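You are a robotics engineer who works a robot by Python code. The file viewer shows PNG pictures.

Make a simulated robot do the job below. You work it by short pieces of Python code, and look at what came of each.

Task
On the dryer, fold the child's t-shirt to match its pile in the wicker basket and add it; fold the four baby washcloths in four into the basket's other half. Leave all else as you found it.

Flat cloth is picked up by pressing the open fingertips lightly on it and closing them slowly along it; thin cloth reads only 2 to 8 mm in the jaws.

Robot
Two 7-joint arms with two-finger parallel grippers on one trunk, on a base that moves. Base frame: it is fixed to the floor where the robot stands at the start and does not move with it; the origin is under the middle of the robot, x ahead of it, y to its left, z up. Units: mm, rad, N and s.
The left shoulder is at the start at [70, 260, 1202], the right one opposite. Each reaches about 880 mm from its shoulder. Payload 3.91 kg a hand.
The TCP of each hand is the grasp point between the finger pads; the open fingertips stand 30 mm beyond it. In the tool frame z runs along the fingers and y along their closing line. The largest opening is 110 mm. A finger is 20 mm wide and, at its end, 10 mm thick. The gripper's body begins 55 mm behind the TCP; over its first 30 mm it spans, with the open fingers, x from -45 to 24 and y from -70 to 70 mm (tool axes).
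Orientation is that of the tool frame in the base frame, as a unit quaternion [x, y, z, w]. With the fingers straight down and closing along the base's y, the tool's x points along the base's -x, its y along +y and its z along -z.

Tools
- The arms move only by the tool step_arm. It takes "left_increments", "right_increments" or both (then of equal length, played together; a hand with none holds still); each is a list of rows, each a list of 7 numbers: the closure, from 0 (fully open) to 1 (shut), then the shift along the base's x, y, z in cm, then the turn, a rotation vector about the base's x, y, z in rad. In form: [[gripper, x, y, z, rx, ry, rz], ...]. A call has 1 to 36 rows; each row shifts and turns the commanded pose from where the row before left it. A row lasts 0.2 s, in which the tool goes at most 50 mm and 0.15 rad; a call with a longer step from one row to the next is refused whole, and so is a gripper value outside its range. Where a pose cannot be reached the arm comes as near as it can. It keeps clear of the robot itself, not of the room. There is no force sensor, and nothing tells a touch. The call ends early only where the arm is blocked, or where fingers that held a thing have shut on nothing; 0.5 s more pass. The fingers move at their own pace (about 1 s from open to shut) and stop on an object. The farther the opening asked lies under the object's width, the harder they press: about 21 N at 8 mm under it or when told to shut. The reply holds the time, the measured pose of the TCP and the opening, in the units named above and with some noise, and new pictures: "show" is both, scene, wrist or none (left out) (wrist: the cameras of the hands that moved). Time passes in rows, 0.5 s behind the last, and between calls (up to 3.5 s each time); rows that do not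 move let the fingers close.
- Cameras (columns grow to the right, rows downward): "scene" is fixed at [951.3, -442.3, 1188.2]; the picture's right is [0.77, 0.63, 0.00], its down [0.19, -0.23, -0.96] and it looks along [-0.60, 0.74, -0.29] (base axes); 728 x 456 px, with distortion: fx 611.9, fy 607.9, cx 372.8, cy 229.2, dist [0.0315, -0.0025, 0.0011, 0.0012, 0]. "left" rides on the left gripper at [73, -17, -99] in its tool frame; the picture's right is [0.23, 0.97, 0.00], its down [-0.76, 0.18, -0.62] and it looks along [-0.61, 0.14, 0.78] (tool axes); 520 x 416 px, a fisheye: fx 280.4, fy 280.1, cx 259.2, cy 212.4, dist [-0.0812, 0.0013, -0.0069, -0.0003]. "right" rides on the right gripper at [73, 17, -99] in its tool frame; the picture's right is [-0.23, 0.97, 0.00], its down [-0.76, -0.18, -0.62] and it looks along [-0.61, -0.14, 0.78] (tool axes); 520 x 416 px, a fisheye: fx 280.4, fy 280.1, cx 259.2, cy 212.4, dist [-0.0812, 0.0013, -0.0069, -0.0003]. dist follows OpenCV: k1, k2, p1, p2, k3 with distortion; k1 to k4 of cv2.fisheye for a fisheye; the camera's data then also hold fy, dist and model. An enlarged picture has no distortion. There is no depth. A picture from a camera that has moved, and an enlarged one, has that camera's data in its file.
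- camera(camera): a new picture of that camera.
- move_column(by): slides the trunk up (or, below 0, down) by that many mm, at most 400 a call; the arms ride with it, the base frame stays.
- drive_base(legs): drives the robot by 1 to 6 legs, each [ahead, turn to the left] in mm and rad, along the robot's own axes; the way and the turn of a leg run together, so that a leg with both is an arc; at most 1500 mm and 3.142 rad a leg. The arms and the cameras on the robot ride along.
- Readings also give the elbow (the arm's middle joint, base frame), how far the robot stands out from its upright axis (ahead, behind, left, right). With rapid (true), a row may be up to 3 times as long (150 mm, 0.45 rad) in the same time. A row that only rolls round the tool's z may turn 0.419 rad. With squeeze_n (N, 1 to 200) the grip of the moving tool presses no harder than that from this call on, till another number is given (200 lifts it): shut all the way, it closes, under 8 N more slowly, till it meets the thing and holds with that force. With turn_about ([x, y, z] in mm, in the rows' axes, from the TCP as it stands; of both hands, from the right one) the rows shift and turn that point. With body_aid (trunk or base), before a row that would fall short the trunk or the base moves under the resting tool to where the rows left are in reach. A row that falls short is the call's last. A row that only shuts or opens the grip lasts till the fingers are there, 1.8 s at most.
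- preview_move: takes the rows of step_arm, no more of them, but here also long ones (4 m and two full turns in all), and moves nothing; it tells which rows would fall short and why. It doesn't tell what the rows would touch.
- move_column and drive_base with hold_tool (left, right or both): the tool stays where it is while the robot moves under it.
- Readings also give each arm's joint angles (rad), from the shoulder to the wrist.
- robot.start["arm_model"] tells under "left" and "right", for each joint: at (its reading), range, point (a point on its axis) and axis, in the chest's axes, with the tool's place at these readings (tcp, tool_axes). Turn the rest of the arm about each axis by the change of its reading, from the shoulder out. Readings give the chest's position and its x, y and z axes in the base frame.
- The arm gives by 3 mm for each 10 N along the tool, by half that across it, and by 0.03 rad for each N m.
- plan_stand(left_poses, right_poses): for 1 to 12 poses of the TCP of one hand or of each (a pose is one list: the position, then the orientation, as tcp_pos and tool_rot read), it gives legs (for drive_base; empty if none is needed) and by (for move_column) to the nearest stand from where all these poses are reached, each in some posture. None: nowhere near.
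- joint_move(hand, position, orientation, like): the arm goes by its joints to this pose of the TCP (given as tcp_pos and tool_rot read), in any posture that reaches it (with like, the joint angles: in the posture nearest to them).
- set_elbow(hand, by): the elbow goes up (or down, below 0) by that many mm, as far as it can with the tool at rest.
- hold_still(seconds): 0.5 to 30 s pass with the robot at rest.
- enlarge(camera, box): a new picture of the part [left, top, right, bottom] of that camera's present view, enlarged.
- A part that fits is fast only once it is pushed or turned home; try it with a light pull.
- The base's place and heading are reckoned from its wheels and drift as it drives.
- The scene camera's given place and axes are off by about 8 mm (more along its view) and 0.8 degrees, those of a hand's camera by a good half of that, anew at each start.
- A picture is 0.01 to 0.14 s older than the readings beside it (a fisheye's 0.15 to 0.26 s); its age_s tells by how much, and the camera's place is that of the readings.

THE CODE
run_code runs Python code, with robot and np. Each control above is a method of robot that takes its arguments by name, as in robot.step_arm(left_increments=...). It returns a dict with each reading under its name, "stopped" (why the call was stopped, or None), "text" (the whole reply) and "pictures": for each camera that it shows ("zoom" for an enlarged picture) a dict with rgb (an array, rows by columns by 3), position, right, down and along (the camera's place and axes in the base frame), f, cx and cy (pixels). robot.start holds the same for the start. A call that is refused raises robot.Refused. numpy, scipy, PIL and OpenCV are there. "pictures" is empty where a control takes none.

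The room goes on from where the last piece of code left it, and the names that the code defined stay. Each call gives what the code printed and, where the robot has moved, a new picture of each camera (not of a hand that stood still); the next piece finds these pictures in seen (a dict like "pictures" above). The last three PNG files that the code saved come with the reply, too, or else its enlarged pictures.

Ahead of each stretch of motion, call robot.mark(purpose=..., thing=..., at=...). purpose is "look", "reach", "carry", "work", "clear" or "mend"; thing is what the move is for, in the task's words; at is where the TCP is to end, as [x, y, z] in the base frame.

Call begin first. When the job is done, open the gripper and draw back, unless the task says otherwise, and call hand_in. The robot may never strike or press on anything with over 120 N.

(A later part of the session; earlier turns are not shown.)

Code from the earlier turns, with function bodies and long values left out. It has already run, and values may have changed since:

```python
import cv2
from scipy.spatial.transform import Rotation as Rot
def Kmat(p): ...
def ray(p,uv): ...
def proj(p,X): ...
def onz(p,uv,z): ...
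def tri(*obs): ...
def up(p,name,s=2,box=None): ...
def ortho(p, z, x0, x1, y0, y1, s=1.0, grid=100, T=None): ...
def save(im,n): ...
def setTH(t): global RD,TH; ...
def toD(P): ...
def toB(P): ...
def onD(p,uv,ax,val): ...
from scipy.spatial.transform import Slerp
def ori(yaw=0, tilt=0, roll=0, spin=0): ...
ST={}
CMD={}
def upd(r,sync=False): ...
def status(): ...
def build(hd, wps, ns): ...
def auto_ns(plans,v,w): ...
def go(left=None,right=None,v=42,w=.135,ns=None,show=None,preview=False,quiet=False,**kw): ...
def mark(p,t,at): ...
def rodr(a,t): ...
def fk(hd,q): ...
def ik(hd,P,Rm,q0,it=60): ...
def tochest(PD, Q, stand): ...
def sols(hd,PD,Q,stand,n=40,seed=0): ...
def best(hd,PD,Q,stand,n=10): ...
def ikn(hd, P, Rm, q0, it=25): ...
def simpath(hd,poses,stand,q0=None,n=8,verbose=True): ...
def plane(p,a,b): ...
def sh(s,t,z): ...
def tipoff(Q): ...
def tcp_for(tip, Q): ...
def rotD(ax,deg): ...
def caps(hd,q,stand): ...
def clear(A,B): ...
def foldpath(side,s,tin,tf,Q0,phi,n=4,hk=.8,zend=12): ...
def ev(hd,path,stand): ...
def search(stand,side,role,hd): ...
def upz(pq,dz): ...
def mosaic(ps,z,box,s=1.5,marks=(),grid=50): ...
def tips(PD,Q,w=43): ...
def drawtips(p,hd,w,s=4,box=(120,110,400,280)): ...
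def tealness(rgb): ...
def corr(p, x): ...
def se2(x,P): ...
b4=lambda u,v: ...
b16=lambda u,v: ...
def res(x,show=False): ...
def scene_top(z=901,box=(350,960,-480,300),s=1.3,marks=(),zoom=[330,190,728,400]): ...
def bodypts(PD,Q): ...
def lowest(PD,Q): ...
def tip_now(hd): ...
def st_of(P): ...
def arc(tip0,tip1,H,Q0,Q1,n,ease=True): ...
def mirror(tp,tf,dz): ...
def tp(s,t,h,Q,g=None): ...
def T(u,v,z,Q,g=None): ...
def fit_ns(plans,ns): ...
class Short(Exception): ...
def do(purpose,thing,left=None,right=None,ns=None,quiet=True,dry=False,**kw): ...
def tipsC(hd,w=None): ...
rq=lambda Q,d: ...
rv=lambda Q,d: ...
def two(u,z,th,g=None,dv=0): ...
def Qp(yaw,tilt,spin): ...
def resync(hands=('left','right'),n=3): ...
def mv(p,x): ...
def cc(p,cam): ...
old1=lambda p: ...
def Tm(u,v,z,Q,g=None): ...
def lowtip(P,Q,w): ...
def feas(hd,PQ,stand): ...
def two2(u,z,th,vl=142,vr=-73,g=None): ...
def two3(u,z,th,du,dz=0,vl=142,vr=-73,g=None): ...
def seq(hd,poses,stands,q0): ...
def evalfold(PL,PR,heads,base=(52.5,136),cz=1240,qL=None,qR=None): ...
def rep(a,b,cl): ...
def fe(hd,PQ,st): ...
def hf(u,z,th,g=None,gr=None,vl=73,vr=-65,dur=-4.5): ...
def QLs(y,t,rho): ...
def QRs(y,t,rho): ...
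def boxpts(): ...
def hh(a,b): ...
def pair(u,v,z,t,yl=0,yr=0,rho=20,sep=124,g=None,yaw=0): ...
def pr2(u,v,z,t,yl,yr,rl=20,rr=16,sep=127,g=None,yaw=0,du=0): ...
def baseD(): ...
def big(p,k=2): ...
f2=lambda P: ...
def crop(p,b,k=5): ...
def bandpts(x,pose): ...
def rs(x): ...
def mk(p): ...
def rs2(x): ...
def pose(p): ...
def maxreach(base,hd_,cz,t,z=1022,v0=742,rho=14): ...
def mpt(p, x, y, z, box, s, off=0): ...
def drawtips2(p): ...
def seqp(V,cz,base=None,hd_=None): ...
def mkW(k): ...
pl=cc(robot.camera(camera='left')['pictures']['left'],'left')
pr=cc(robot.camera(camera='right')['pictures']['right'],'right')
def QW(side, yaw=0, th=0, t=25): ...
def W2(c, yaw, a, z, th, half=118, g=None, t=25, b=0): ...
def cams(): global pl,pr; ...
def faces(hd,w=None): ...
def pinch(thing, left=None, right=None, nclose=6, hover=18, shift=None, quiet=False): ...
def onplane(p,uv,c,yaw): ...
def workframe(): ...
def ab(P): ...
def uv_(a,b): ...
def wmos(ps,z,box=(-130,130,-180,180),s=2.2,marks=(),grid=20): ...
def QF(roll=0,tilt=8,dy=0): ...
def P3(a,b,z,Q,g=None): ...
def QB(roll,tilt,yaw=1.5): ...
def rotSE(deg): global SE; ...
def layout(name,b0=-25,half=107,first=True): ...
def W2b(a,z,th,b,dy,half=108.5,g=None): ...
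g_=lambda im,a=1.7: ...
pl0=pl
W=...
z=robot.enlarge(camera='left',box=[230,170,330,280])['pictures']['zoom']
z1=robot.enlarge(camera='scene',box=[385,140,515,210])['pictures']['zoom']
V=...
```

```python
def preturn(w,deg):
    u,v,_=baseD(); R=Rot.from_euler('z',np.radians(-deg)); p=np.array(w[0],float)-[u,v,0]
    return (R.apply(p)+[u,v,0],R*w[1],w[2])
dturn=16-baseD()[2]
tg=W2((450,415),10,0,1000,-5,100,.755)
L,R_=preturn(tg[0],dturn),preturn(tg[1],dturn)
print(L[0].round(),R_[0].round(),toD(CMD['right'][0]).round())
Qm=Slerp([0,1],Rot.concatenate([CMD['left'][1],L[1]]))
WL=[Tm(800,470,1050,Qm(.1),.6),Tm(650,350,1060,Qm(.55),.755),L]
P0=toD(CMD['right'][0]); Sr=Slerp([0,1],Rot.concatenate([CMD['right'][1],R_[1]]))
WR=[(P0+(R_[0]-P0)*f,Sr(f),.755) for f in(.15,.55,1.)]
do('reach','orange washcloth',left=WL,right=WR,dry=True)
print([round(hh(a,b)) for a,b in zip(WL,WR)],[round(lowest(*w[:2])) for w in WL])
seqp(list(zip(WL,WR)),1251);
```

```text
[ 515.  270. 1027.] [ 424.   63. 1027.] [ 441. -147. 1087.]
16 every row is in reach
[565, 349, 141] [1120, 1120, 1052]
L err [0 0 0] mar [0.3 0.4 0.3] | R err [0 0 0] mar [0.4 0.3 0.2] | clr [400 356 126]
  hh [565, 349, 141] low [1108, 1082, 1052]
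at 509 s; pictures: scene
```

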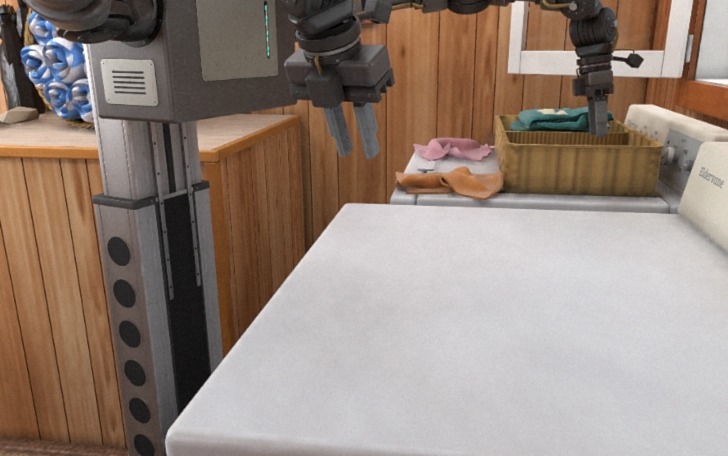

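```python
do('reach','orange washcloth',left=WL,right=WR)
robot.mark(purpose='reach',thing='orange washcloth',at=[float(x) for x in toB(tg[0][0])])
r=robot.drive_base(legs=[[0,float(np.radians(dturn))]]); print(r['stopped']); upd(r,True); resync(); status()
cams()
save(np.hstack([big(pl,1.6),big(pr,1.6)]),'a.png')
save(mosaic([pl,pr],906,(380,680,260,580),2.2,marks=faces('left')+faces('right'),grid=20),'b.png')
```

```text
None
left resync shift [1.1 0.1 0.7] 0.002
right resync shift [-1.   1.5 -0.6] 0.001
left D [ 421.8  532.8 1027. ] err [-1.1 -0.1 -0.7] rot err 0.002 w 26.5 elb [ 250.  828. 1329.] q [1.87, 0.73, -1.96, 2.21, -0.84, 0.08, -1.77]
right D [ 466.7  311.6 1027.8] err [ 1.  -1.5  0.6] rot err 0.001 w 26.1 elb [ 564.  -10. 1307.] q [1.75, 0.47, -1.73, 2.28, -1.03, -0.16, -1.26]
base D [ 50.7 253.8] head 16.9 chest z 1250.9 t 515.3 stopped None
at 515 s; pictures: scene, right, left, a.png, b.png
```

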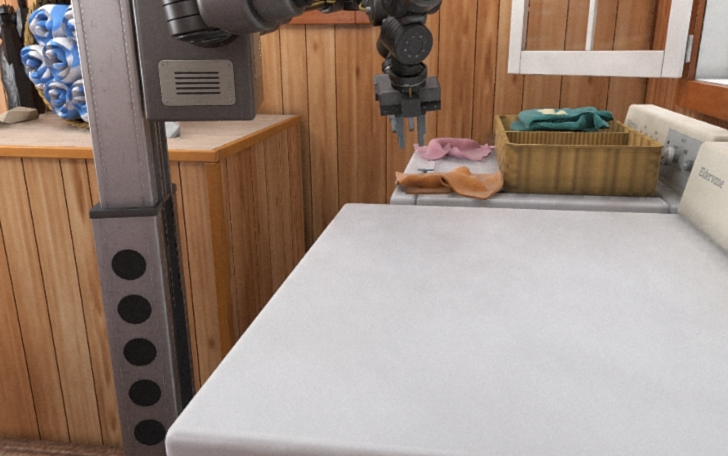

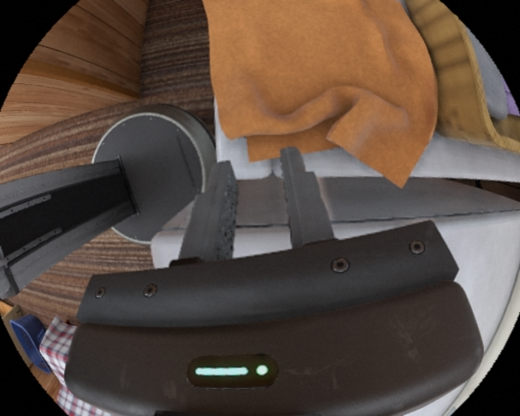

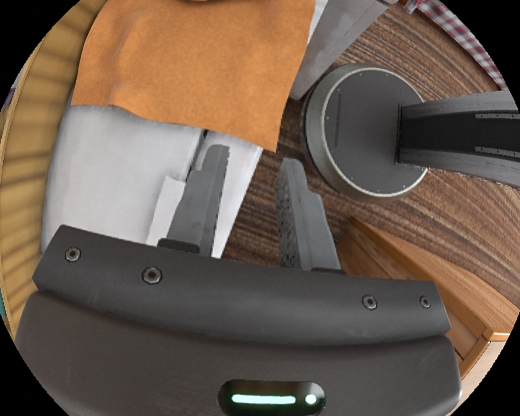

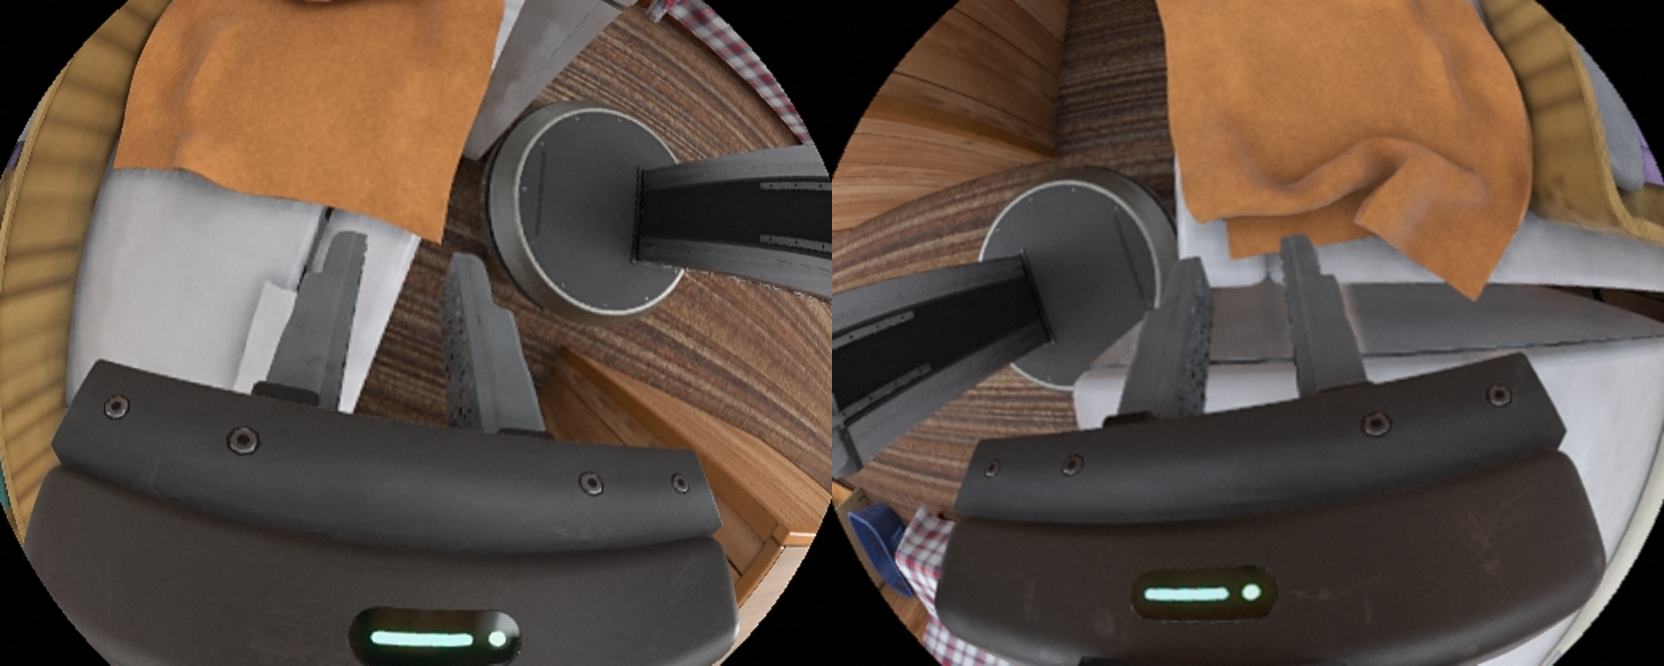

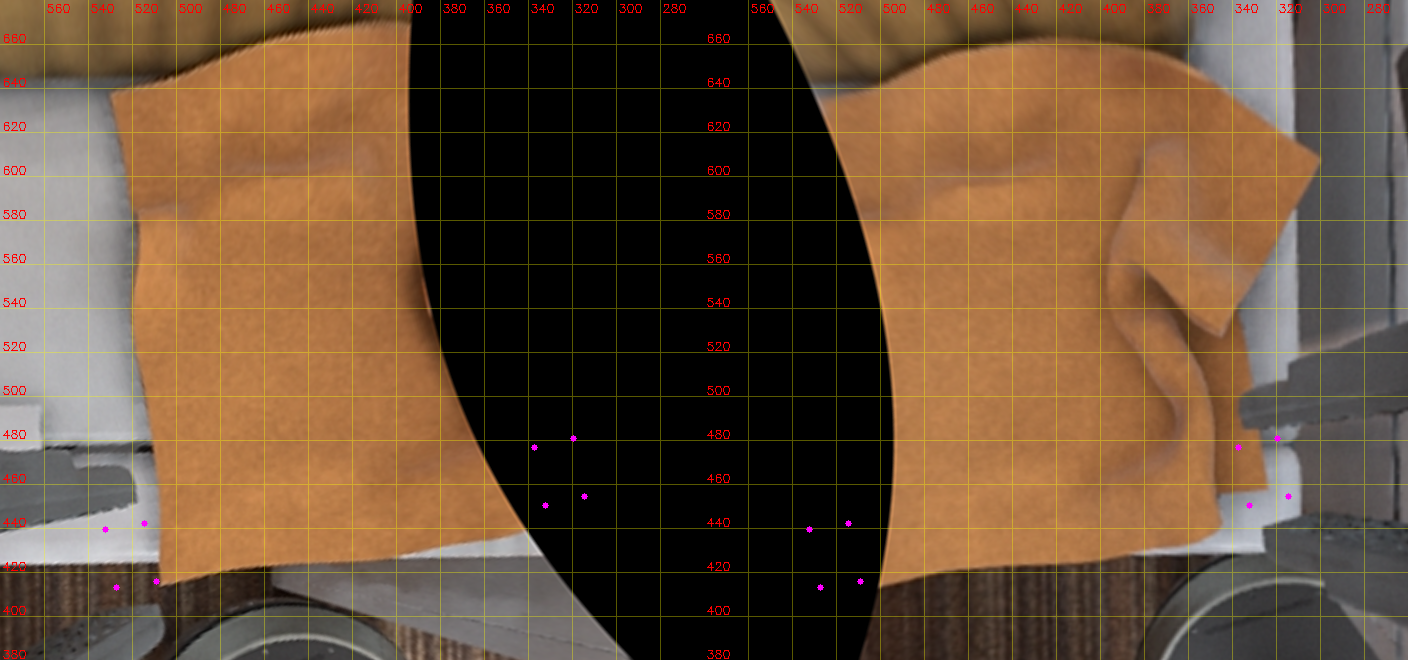

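```python
pl0,pr0=pl,pr
rotSE(1.05)
do('reach','orange washcloth',left=[Tm(432,497,952,QW(1,8,-5),.755)],right=[Tm(468,335,952,QW(-1,8,-5),.755)],ns=[3],quiet=False)
cams()
save(np.hstack([big(pl,1.6),big(pr,1.6)]),'a.png')
save(np.hstack([mosaic([pl],906,(390,520,430,560),5,marks=faces('left'),grid=20),mosaic([pr],903,(410,540,280,410),5,marks=faces('right'),grid=20)]),'b.png')
```

```text
left D [426.7 510.4 978.2] err [-1.2  1.1 -0.9] rot err 0.004 w 26.5 elb [ 279.  813. 1294.] q [1.75, 0.65, -1.97, 2.16, -0.8, -0.01, -1.86]
right D [467.9 322.3 979.5] err [0.5 0.2 0.4] rot err 0.004 w 26.1 elb [ 570.    3. 1264.] q [1.62, 0.43, -1.77, 2.23, -1.01, -0.29, -1.29]
base D [ 50.7 253.8] head 16.8 chest z 1250.9 t 517.0 stopped None
at 517 s; pictures: scene, right, left, a.png, b.png
```

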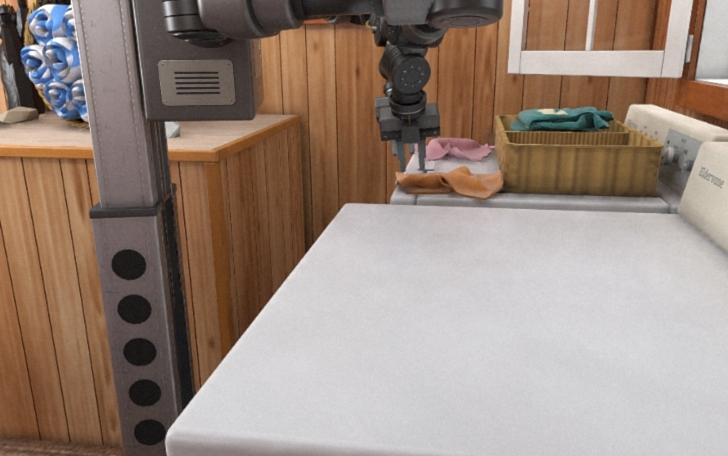

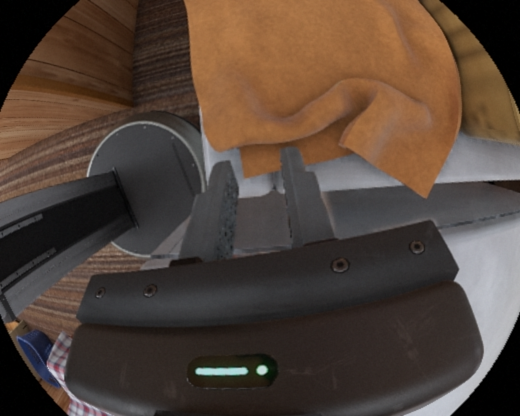

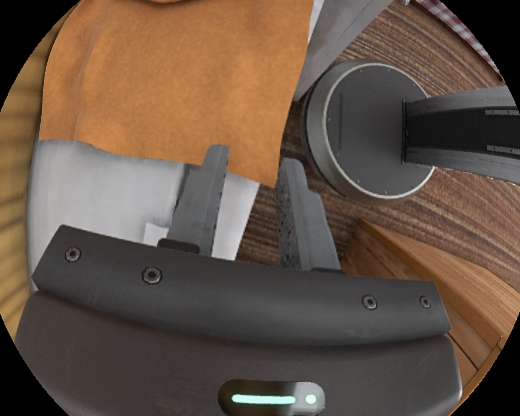

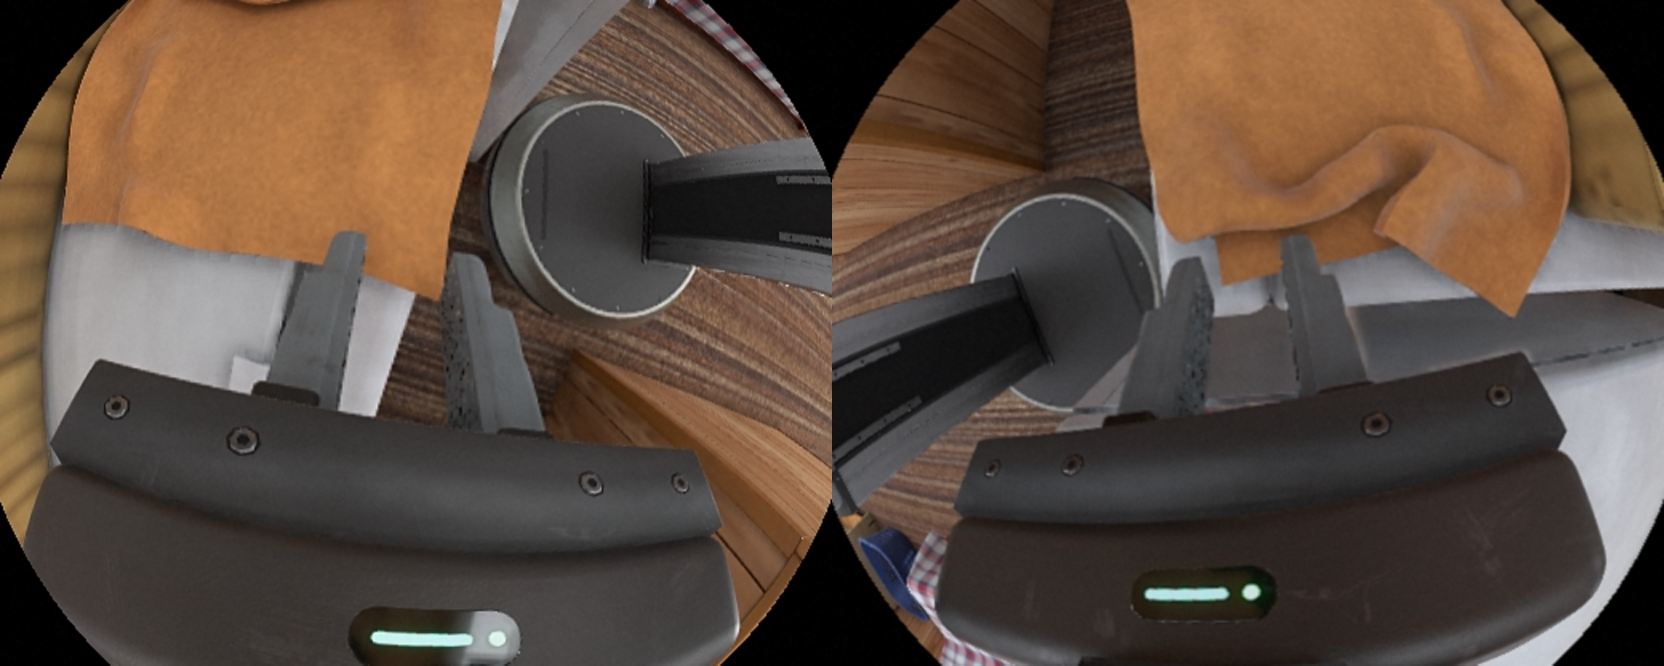

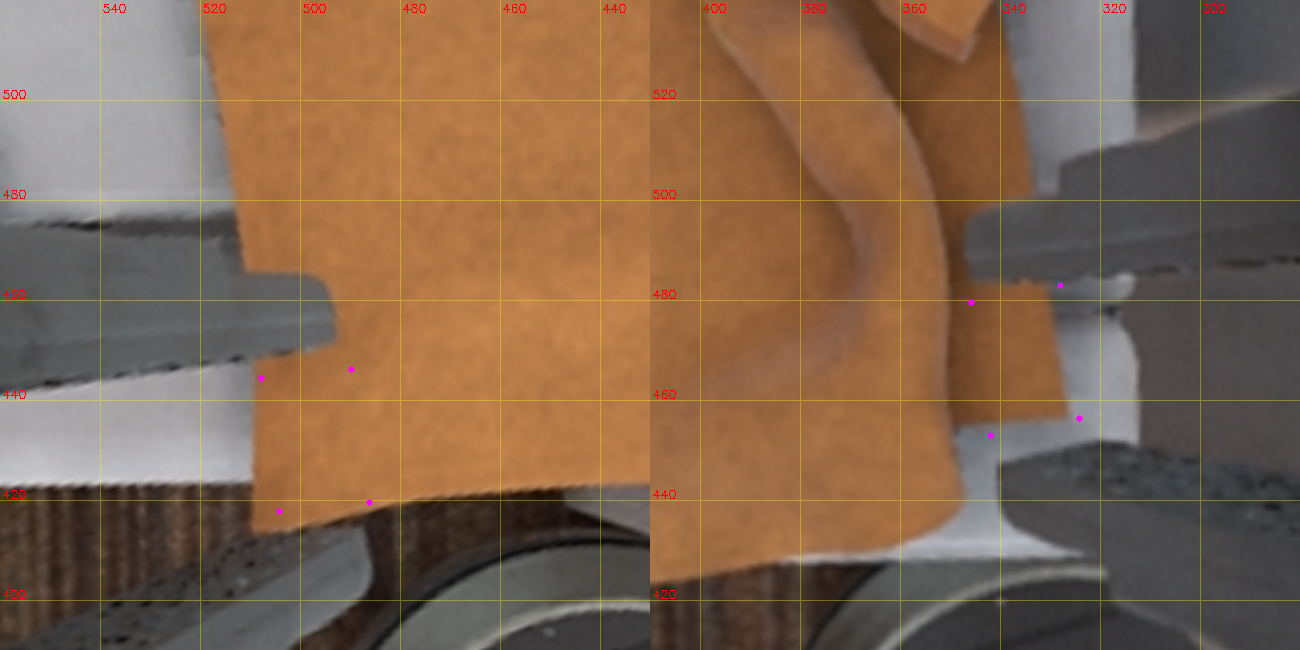

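```python
zz=robot.enlarge(camera='scene',box=[385,150,445,200])['pictures']['zoom']; pz=cc(zz,'scene')
im=zz['rgb'].copy()
for P,c in [((413,509.5),(255,0,0)),((456,326.5),(0,255,0)),((435,352),(0,0,255))]:
    for z_ in (890,900,910,920,930):
        x,y=proj(pz,toB([P[0],P[1],z_]))[0]; cv2.circle(im,(int(x),int(y)),3,c,-1); cv2.putText(im,str(z_),(int(x)+5,int(y)+3),0,.35,c,1)
for hd in('left','right'):
    for f in faces(hd):
        x,y=proj(pz,toB(f))[0]; cv2.circle(im,(int(x),int(y)),2,(255,0,255),-1)
save(im,'a.png')
print(toD(tri((pl0,(275.6,152)),(pl,(274.5,187.5)))[0]))
```

```text
[414.8 507.3 923.3]
at 517 s; pictures: a.png
```

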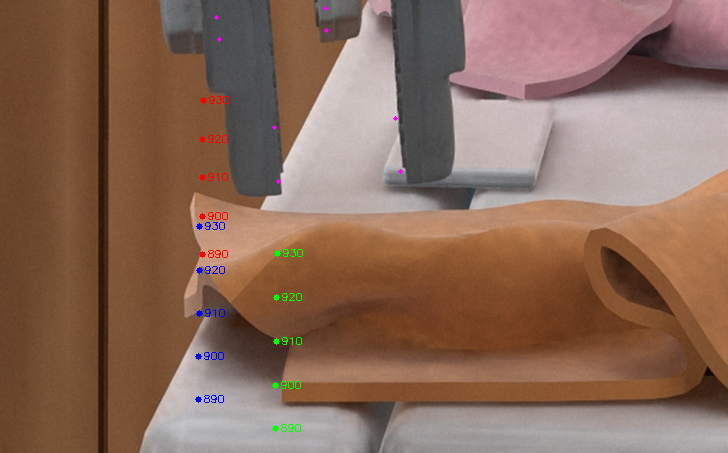

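```python
def e2(y): return np.array([np.cos(np.radians(y)),np.sin(np.radians(y))])
def pinch2(thing,left=None,right=None,nclose=6,shift=None,quiet=False,offs=None,ns=[2,2]):
    P={k:x for k,x in(('left',left),('right',right)) if x is not None}; offs=offs or {}
    W={}
    for k,x in P.items():
        o=np.array(offs.get(k,(0,0,18)),float); s_=(110*(1-x[4])-8)/2 if shift is None else shift
        E=Tm(x[0]+x[5][0]*s_,x[1]+x[5][1]*s_,x[2]+(x[5][2] if len(x[5])>2 else 0),x[3],1.)
        W[k]=([Tm(x[0]+o[0],x[1]+o[1],x[2]+o[2],x[3],x[4]),Tm(x[0],x[1],x[2],x[3],x[4])],[E,E])
    do('reach',thing,ns=ns,**{k:w[0] for k,w in W.items()})
    return do('reach',thing,ns=[nclose,2],quiet=quiet,**{k:w[1] for k,w in W.items()})
pinch2('orange washcloth: two corners',left=(425,496,904.3,QW(1,12,-5),.755,e2(12)),right=(466,340,904.3,QW(-1,6,-5),.755,e2(6)),offs={'right':(0,-6,18)})
cams(); save(np.hstack([big(pl,1.6),big(pr,1.6)]),'a.png')
zz=robot.enlarge(camera='scene',box=[385,140,515,210])['pictures']['zoom']; save(zz['rgb'],'b.png')
```

```text
left D [427.9 510.7 933.2] err [-1.4  0.8  1.8] rot err 0.007 w 9.0 elb [ 285.  811. 1261.] q [1.64, 0.64, -2.01, 2.11, -0.74, -0.12, -1.88]
right D [474.3 329.  933.5] err [-0.1  0.9  2.1] rot err 0.007 w 2.3 elb [ 568.    8. 1222.] q [1.51, 0.42, -1.8, 2.14, -0.96, -0.38, -1.38]
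base D [ 50.7 253.8] head 16.8 chest z 1251.7 t 525.2 stopped None
at 525 s; pictures: scene, right, left, a.png, b.png
```

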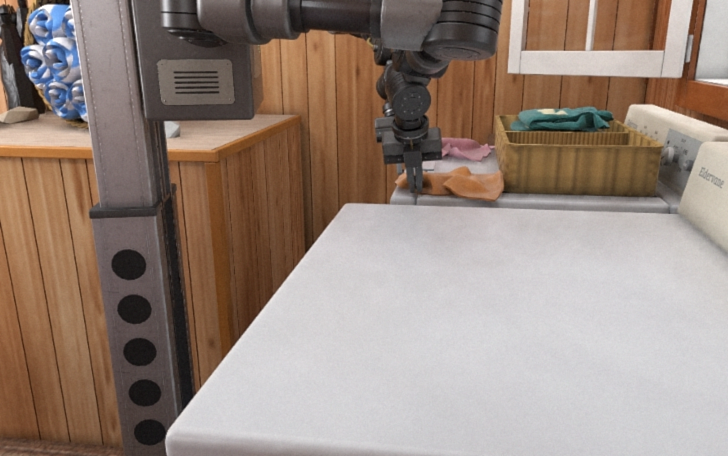

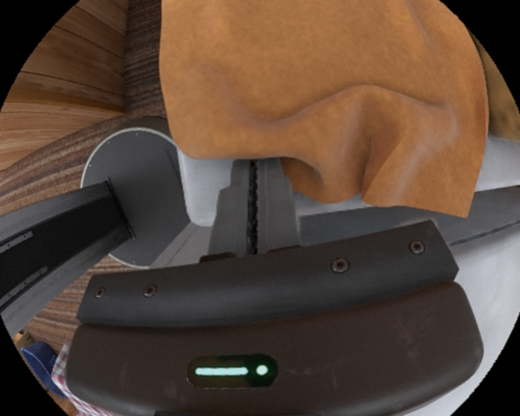

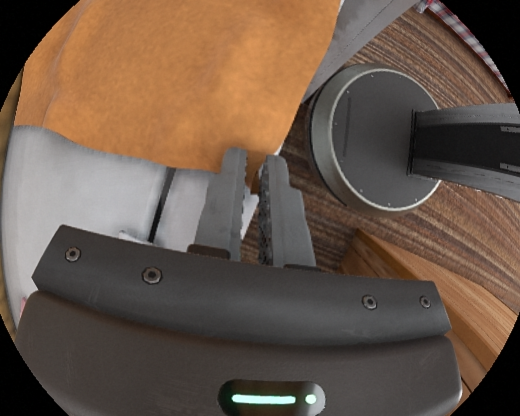

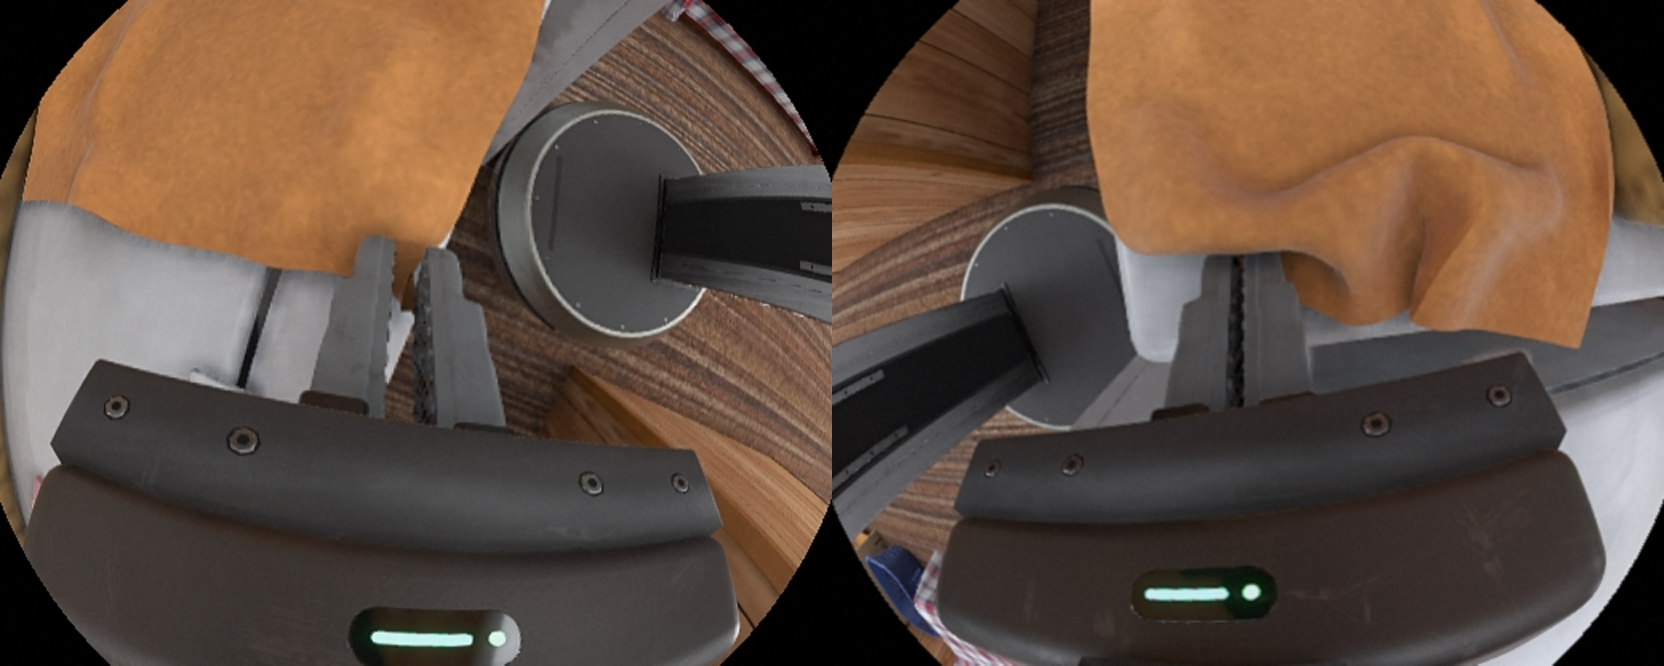

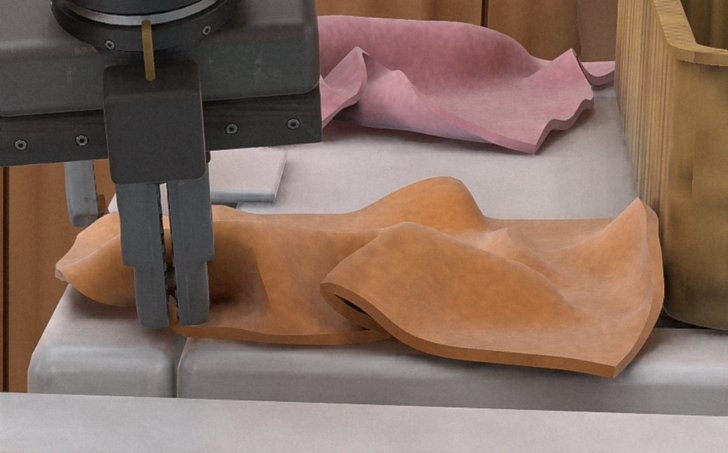

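```python
WL=[Tm(436,500,925,QW(1,12,-5),1.),Tm(446,506,985,QW(1,13,-3),1.)]
WR=[Tm(479,318,926,QW(-1,8,-5),1.),Tm(492,300,985,QW(-1,12,-3),1.)]
print([round(np.linalg.norm((a[0]+tipoff(a[1])-b[0]-tipoff(b[1]))[:2])) for a,b in zip(WL,WR)])
do('carry','orange washcloth: lift by two corners',left=WL,right=WR,ns=[3,3],quiet=False)
cams(); save(np.hstack([big(pl,1.6),big(pr,1.6)]),'a.png')
zz=robot.enlarge(camera='scene',box=[365,110,535,215])['pictures']['zoom']; save(zz['rgb'],'b.png')
```

```text
[187, 211]
left D [ 440.3  518.7 1011.5] err [-1.5  0.7 -0.7] rot err 0.003 w 2.7 elb [ 274.  812. 1320.] q [1.82, 0.66, -1.95, 2.13, -0.83, 0.08, -1.75]
right D [ 493.5  286.8 1012.5] err [ 0.2 -0.5  0.3] rot err 0.007 w 2.3 elb [ 561.  -51. 1287.] q [1.7, 0.58, -1.74, 2.21, -1.0, -0.09, -1.44]
base D [ 50.7 253.8] head 16.8 chest z 1251.0 t 527.5 stopped None
at 528 s; pictures: scene, right, left, a.png, b.png
```

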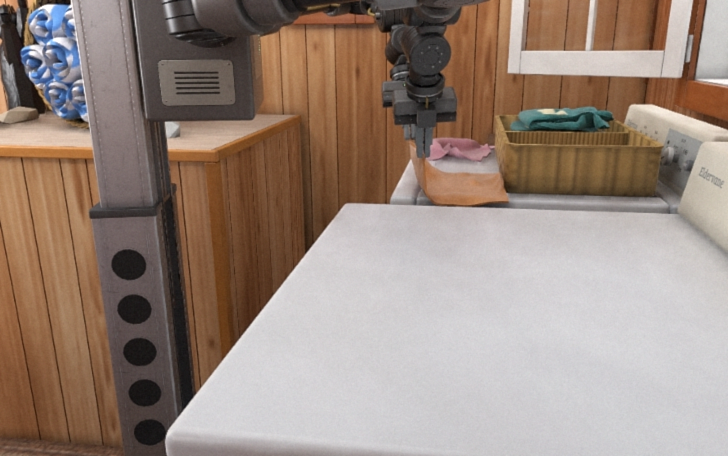

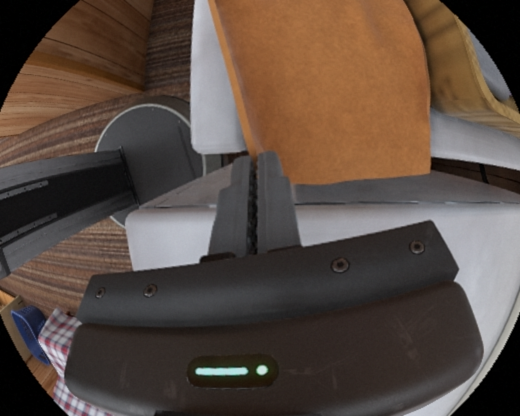

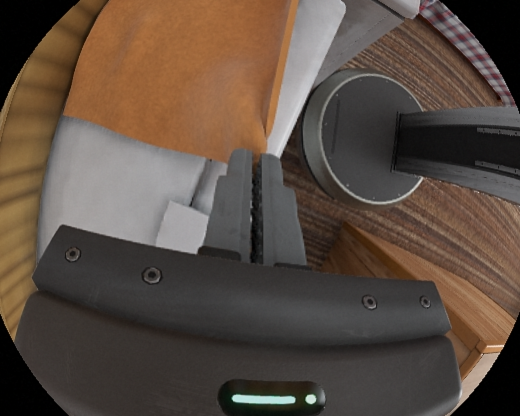

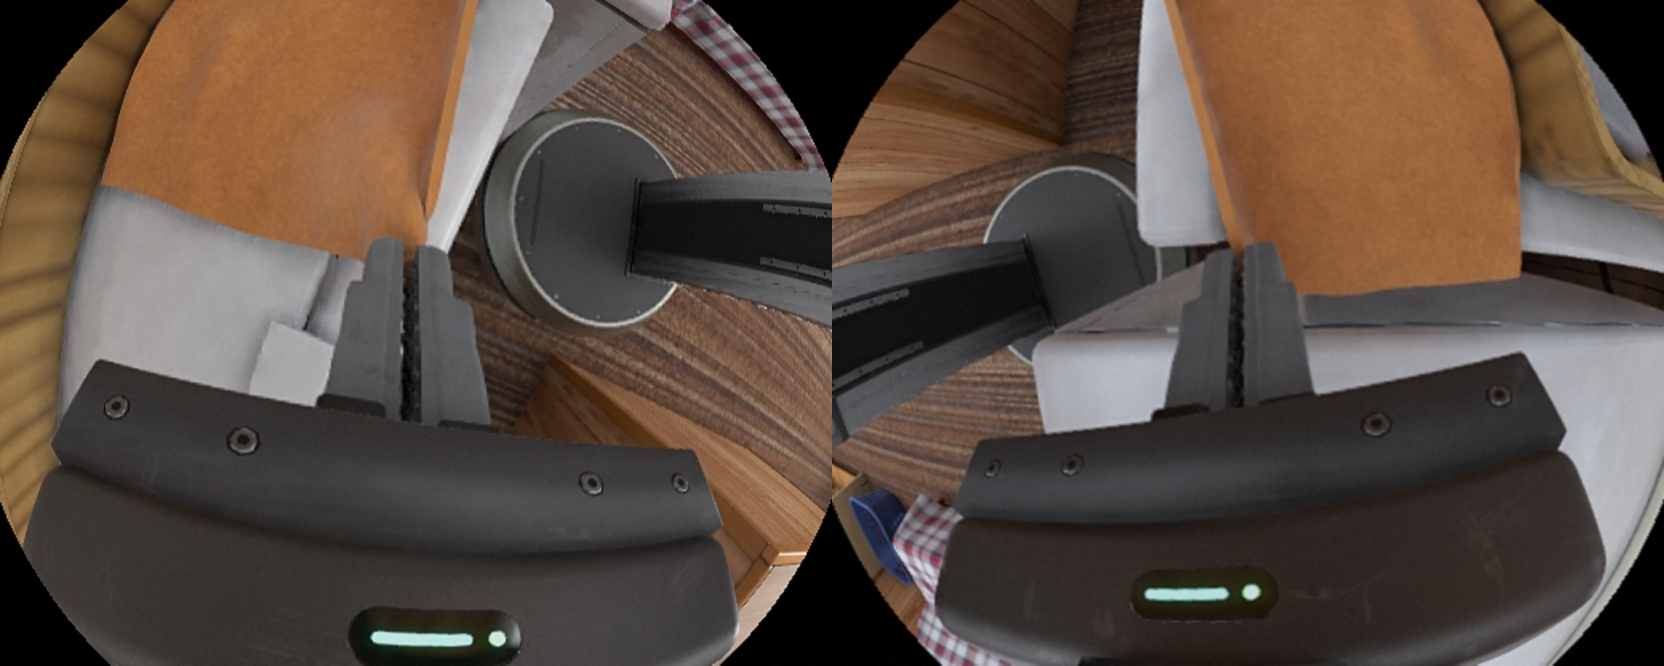

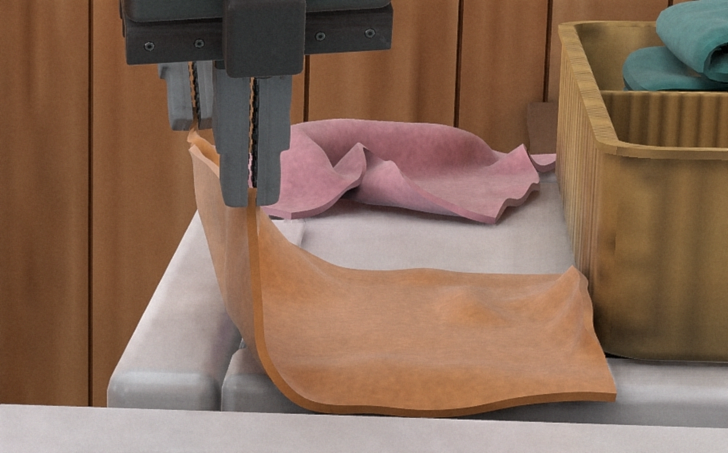

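```python
WC,WY=workframe()
W=[W2(WC,WY-2,-75,1080,0,105.5,b=30),W2(WC,WY,-55,1190,0,105.5,b=5)]
do('carry','orange washcloth: to the dryer',left=[w[0] for w in W],right=[w[1] for w in W],ns=[3,4])
zz=robot.enlarge(camera='scene',box=[340,20,620,230])['pictures']['zoom']; save(zz['rgb'],'a.png')
print(ST['left_width'],ST['right_width'])
dturn=-17-baseD()[2]
robot.mark(purpose='carry',thing='orange washcloth: to the dryer',at=[float(x) for x in toB(preturn(W[1][0],-dturn)[0])])
r=robot.drive_base(legs=[[0,float(np.radians(dturn))]]); print(r['stopped']); upd(r,True); resync(); status(); rotSE(-1.05)
WC,WY=workframe(); print(WC,WY)
cams(); save(np.hstack([big(pl,1.6),big(pr,1.6)]),'c.png')
zz=robot.enlarge(camera='scene',box=[300,20,640,280])['pictures']['zoom']; save(zz['rgb'],'b.png')
```

```text
2.7 2.3
None
left resync shift [ 0.8 -0.1  0.6] 0.002
right resync shift [-1.1  0.9 -0.8] 0.002
left D [ 547.7  200.1 1215.7] err [-0.8  0.1 -0.6] rot err 0.002 w 2.7 elb [ 516.  548. 1438.] q [2.17, 0.53, -1.77, 1.86, -1.02, 0.59, -1.58]
right D [ 475.6  -26.8 1217.7] err [ 1.1 -0.9  0.8] rot err 0.002 w 2.3 elb [ 248. -286. 1410.] q [2.08, 0.61, -1.62, 1.86, -1.21, 0.57, -1.67]
base D [ 47.1 254.5] head -17.6 chest z 1250.7 t 531.6 stopped None
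[560.7  71.1] -17.551153830043393
at 532 s; pictures: scene, right, left, a.png, c.png, b.png
```

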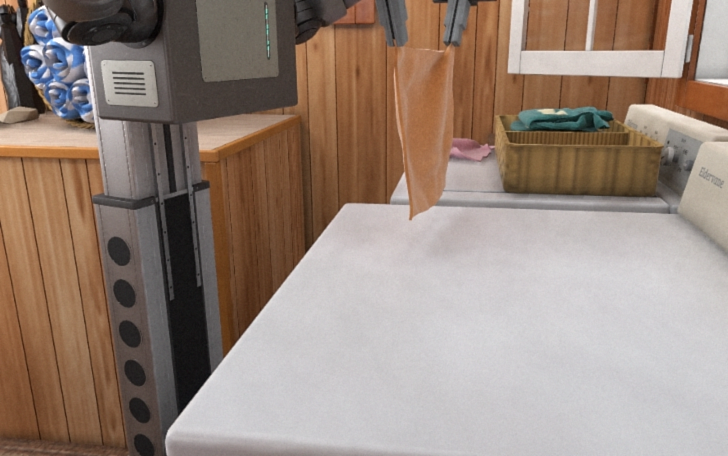

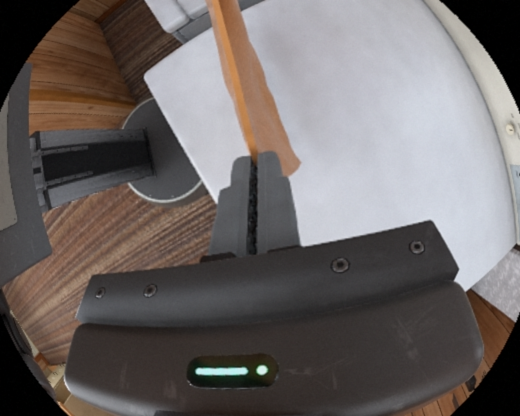

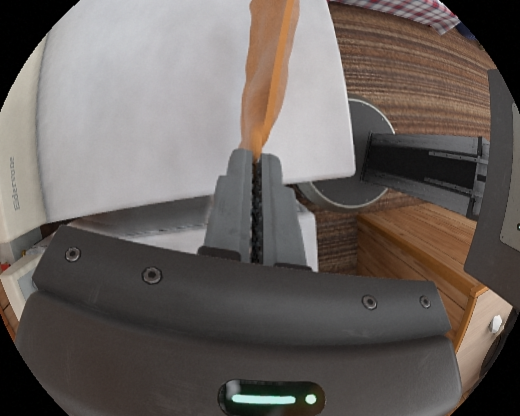

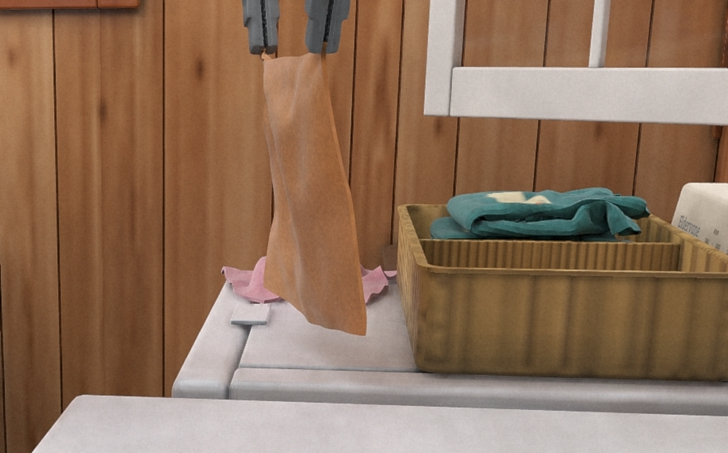

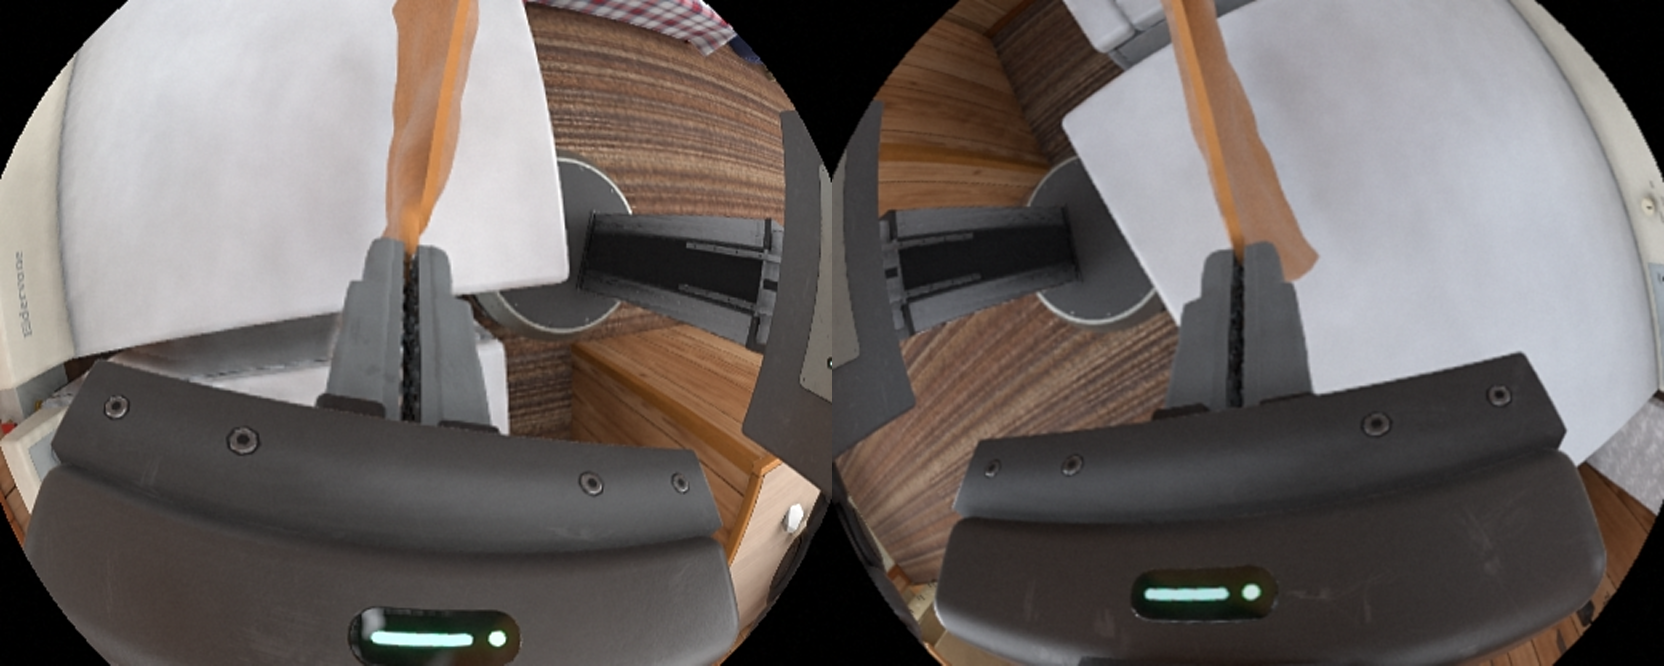

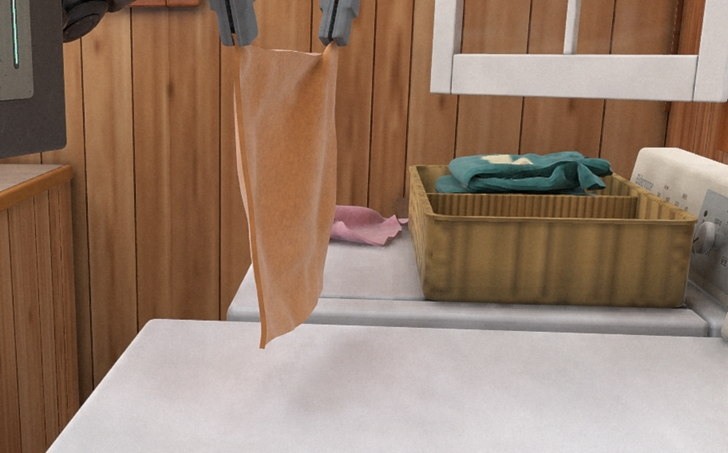

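```python
pz=cc(zz,'scene')
X,e=tri((pr,(300,165)),(pz,(263,348))); print(ab(toD(X)[:2]),toD(X)[2],e)
for z_ in (945,950,955,960): print(z_,ab(onD(pr,[[300,165]],2,z_)[0][:2]).round(),ab(onD(pl,[[243,147]],2,z_)[0][:2]).round(),ab(onD(pz,[[318,303]],2,z_)[0][:2]).round())
for hd in('left','right'): print(hd,ab(np.mean(faces(hd,3),0)[:2]).round(),np.mean(faces(hd,3),0)[2].round())
zl=robot.enlarge(camera='left',box=[200,0,330,170])['pictures']['zoom']; zr=robot.enlarge(camera='right',box=[190,0,320,190])['pictures']['zoom']
print(zl['rgb'].shape,zr['rgb'].shape); save(zl['rgb'],'a.png'); save(zr['rgb'],'b.png')
save(wmos([pl,pr],950,box=(-130,60,-160,160)),'c.png')
```

```text
[[ -19.  -130.5]] 947.6000000000003 [3.0, 3.0]
945 [[ -22. -132.]] [[-54.  96.]] [[-36.  48.]]
950 [[ -22. -131.]] [[-54.  96.]] [[-28.  28.]]
955 [[ -22. -131.]] [[-54.  96.]] [[-21.   8.]]
960 [[ -22. -131.]] [[-53.  96.]] [[-14. -11.]]
left [[-51. 106.]] 1189.0
right [[ -53. -106.]] 1190.0
(520, 520, 3) (520, 520, 3)
at 534 s; pictures: a.png, b.png, c.png
```

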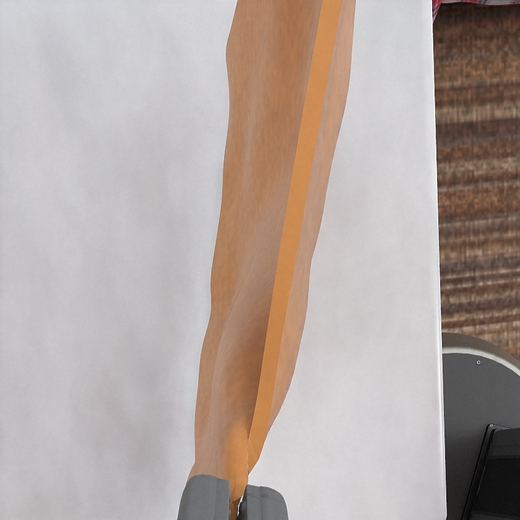

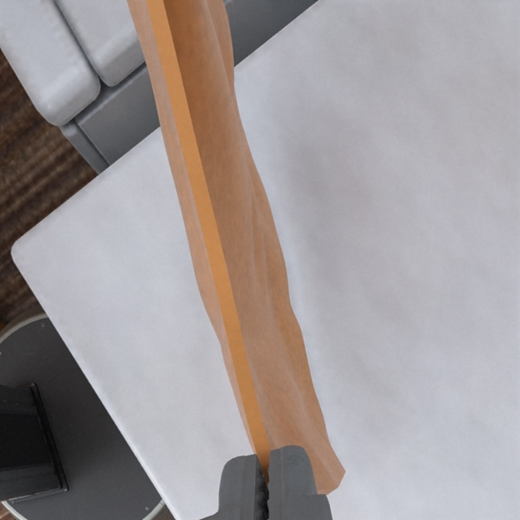

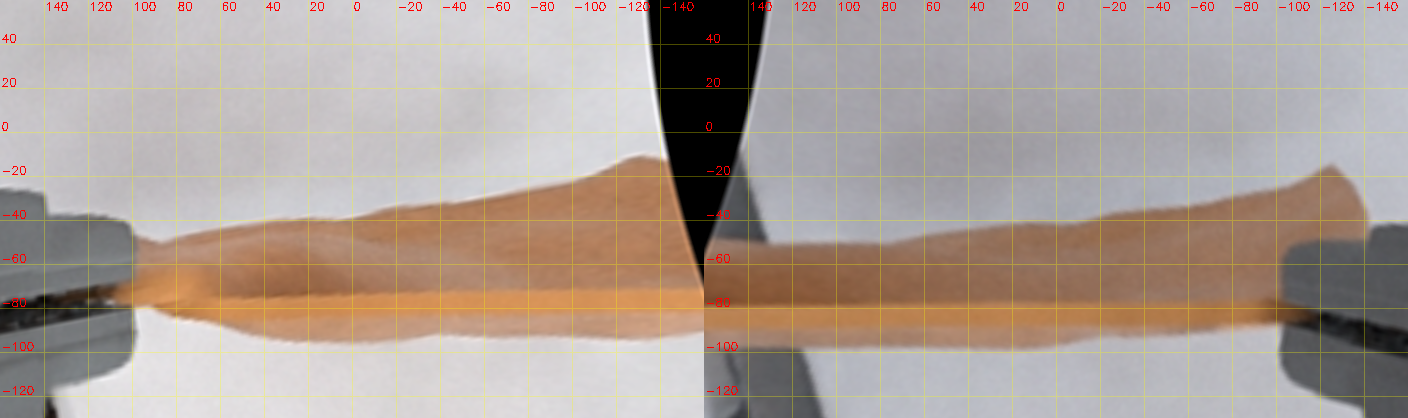

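```python
hf=105.5;b0=-20
W=[W2(WC,WY,30,1182,0,hf,b=-8),W2(WC,WY,76,1162,0,hf,b=b0),W2(WC,WY,64,1143,0,hf,b=b0),W2(WC,WY,28,1123,0,hf,b=b0),W2(WC,WY,-30,1068,-2,hf,b=b0),W2(WC,WY,-88,1008,-4,hf,b=b0)]
do('work',"orange washcloth: lay out and fold in half",left=[w[0] for w in W],right=[w[1] for w in W],ns=[3,2,2,2,3,3],quiet=False)
cams(); save(wmos([pl,pr],903,box=(-130,150,-200,160)),'a.png')
z1=robot.enlarge(camera='scene',box=[340,100,620,290])['pictures']['zoom']; save(z1['rgb'],'b.png')
```

```text
left D [ 503.6  191.5 1034.7] err [-1.  -0.3 -0.4] rot err 0.008 w 2.7 elb [ 561.  528. 1334.] q [1.84, 0.51, -1.88, 2.13, -0.86, 0.03, -1.52]
right D [ 434.5  -35.2 1036. ] err [ 1.2 -1.6  0.9] rot err 0.004 w 2.3 elb [ 246. -327. 1302.] q [1.76, 0.74, -1.75, 2.17, -1.01, 0.08, -1.7]
base D [ 47.1 254.5] head -17.6 chest z 1250.5 t 537.2 stopped None
at 537 s; pictures: scene, right, left, a.png, b.png
```

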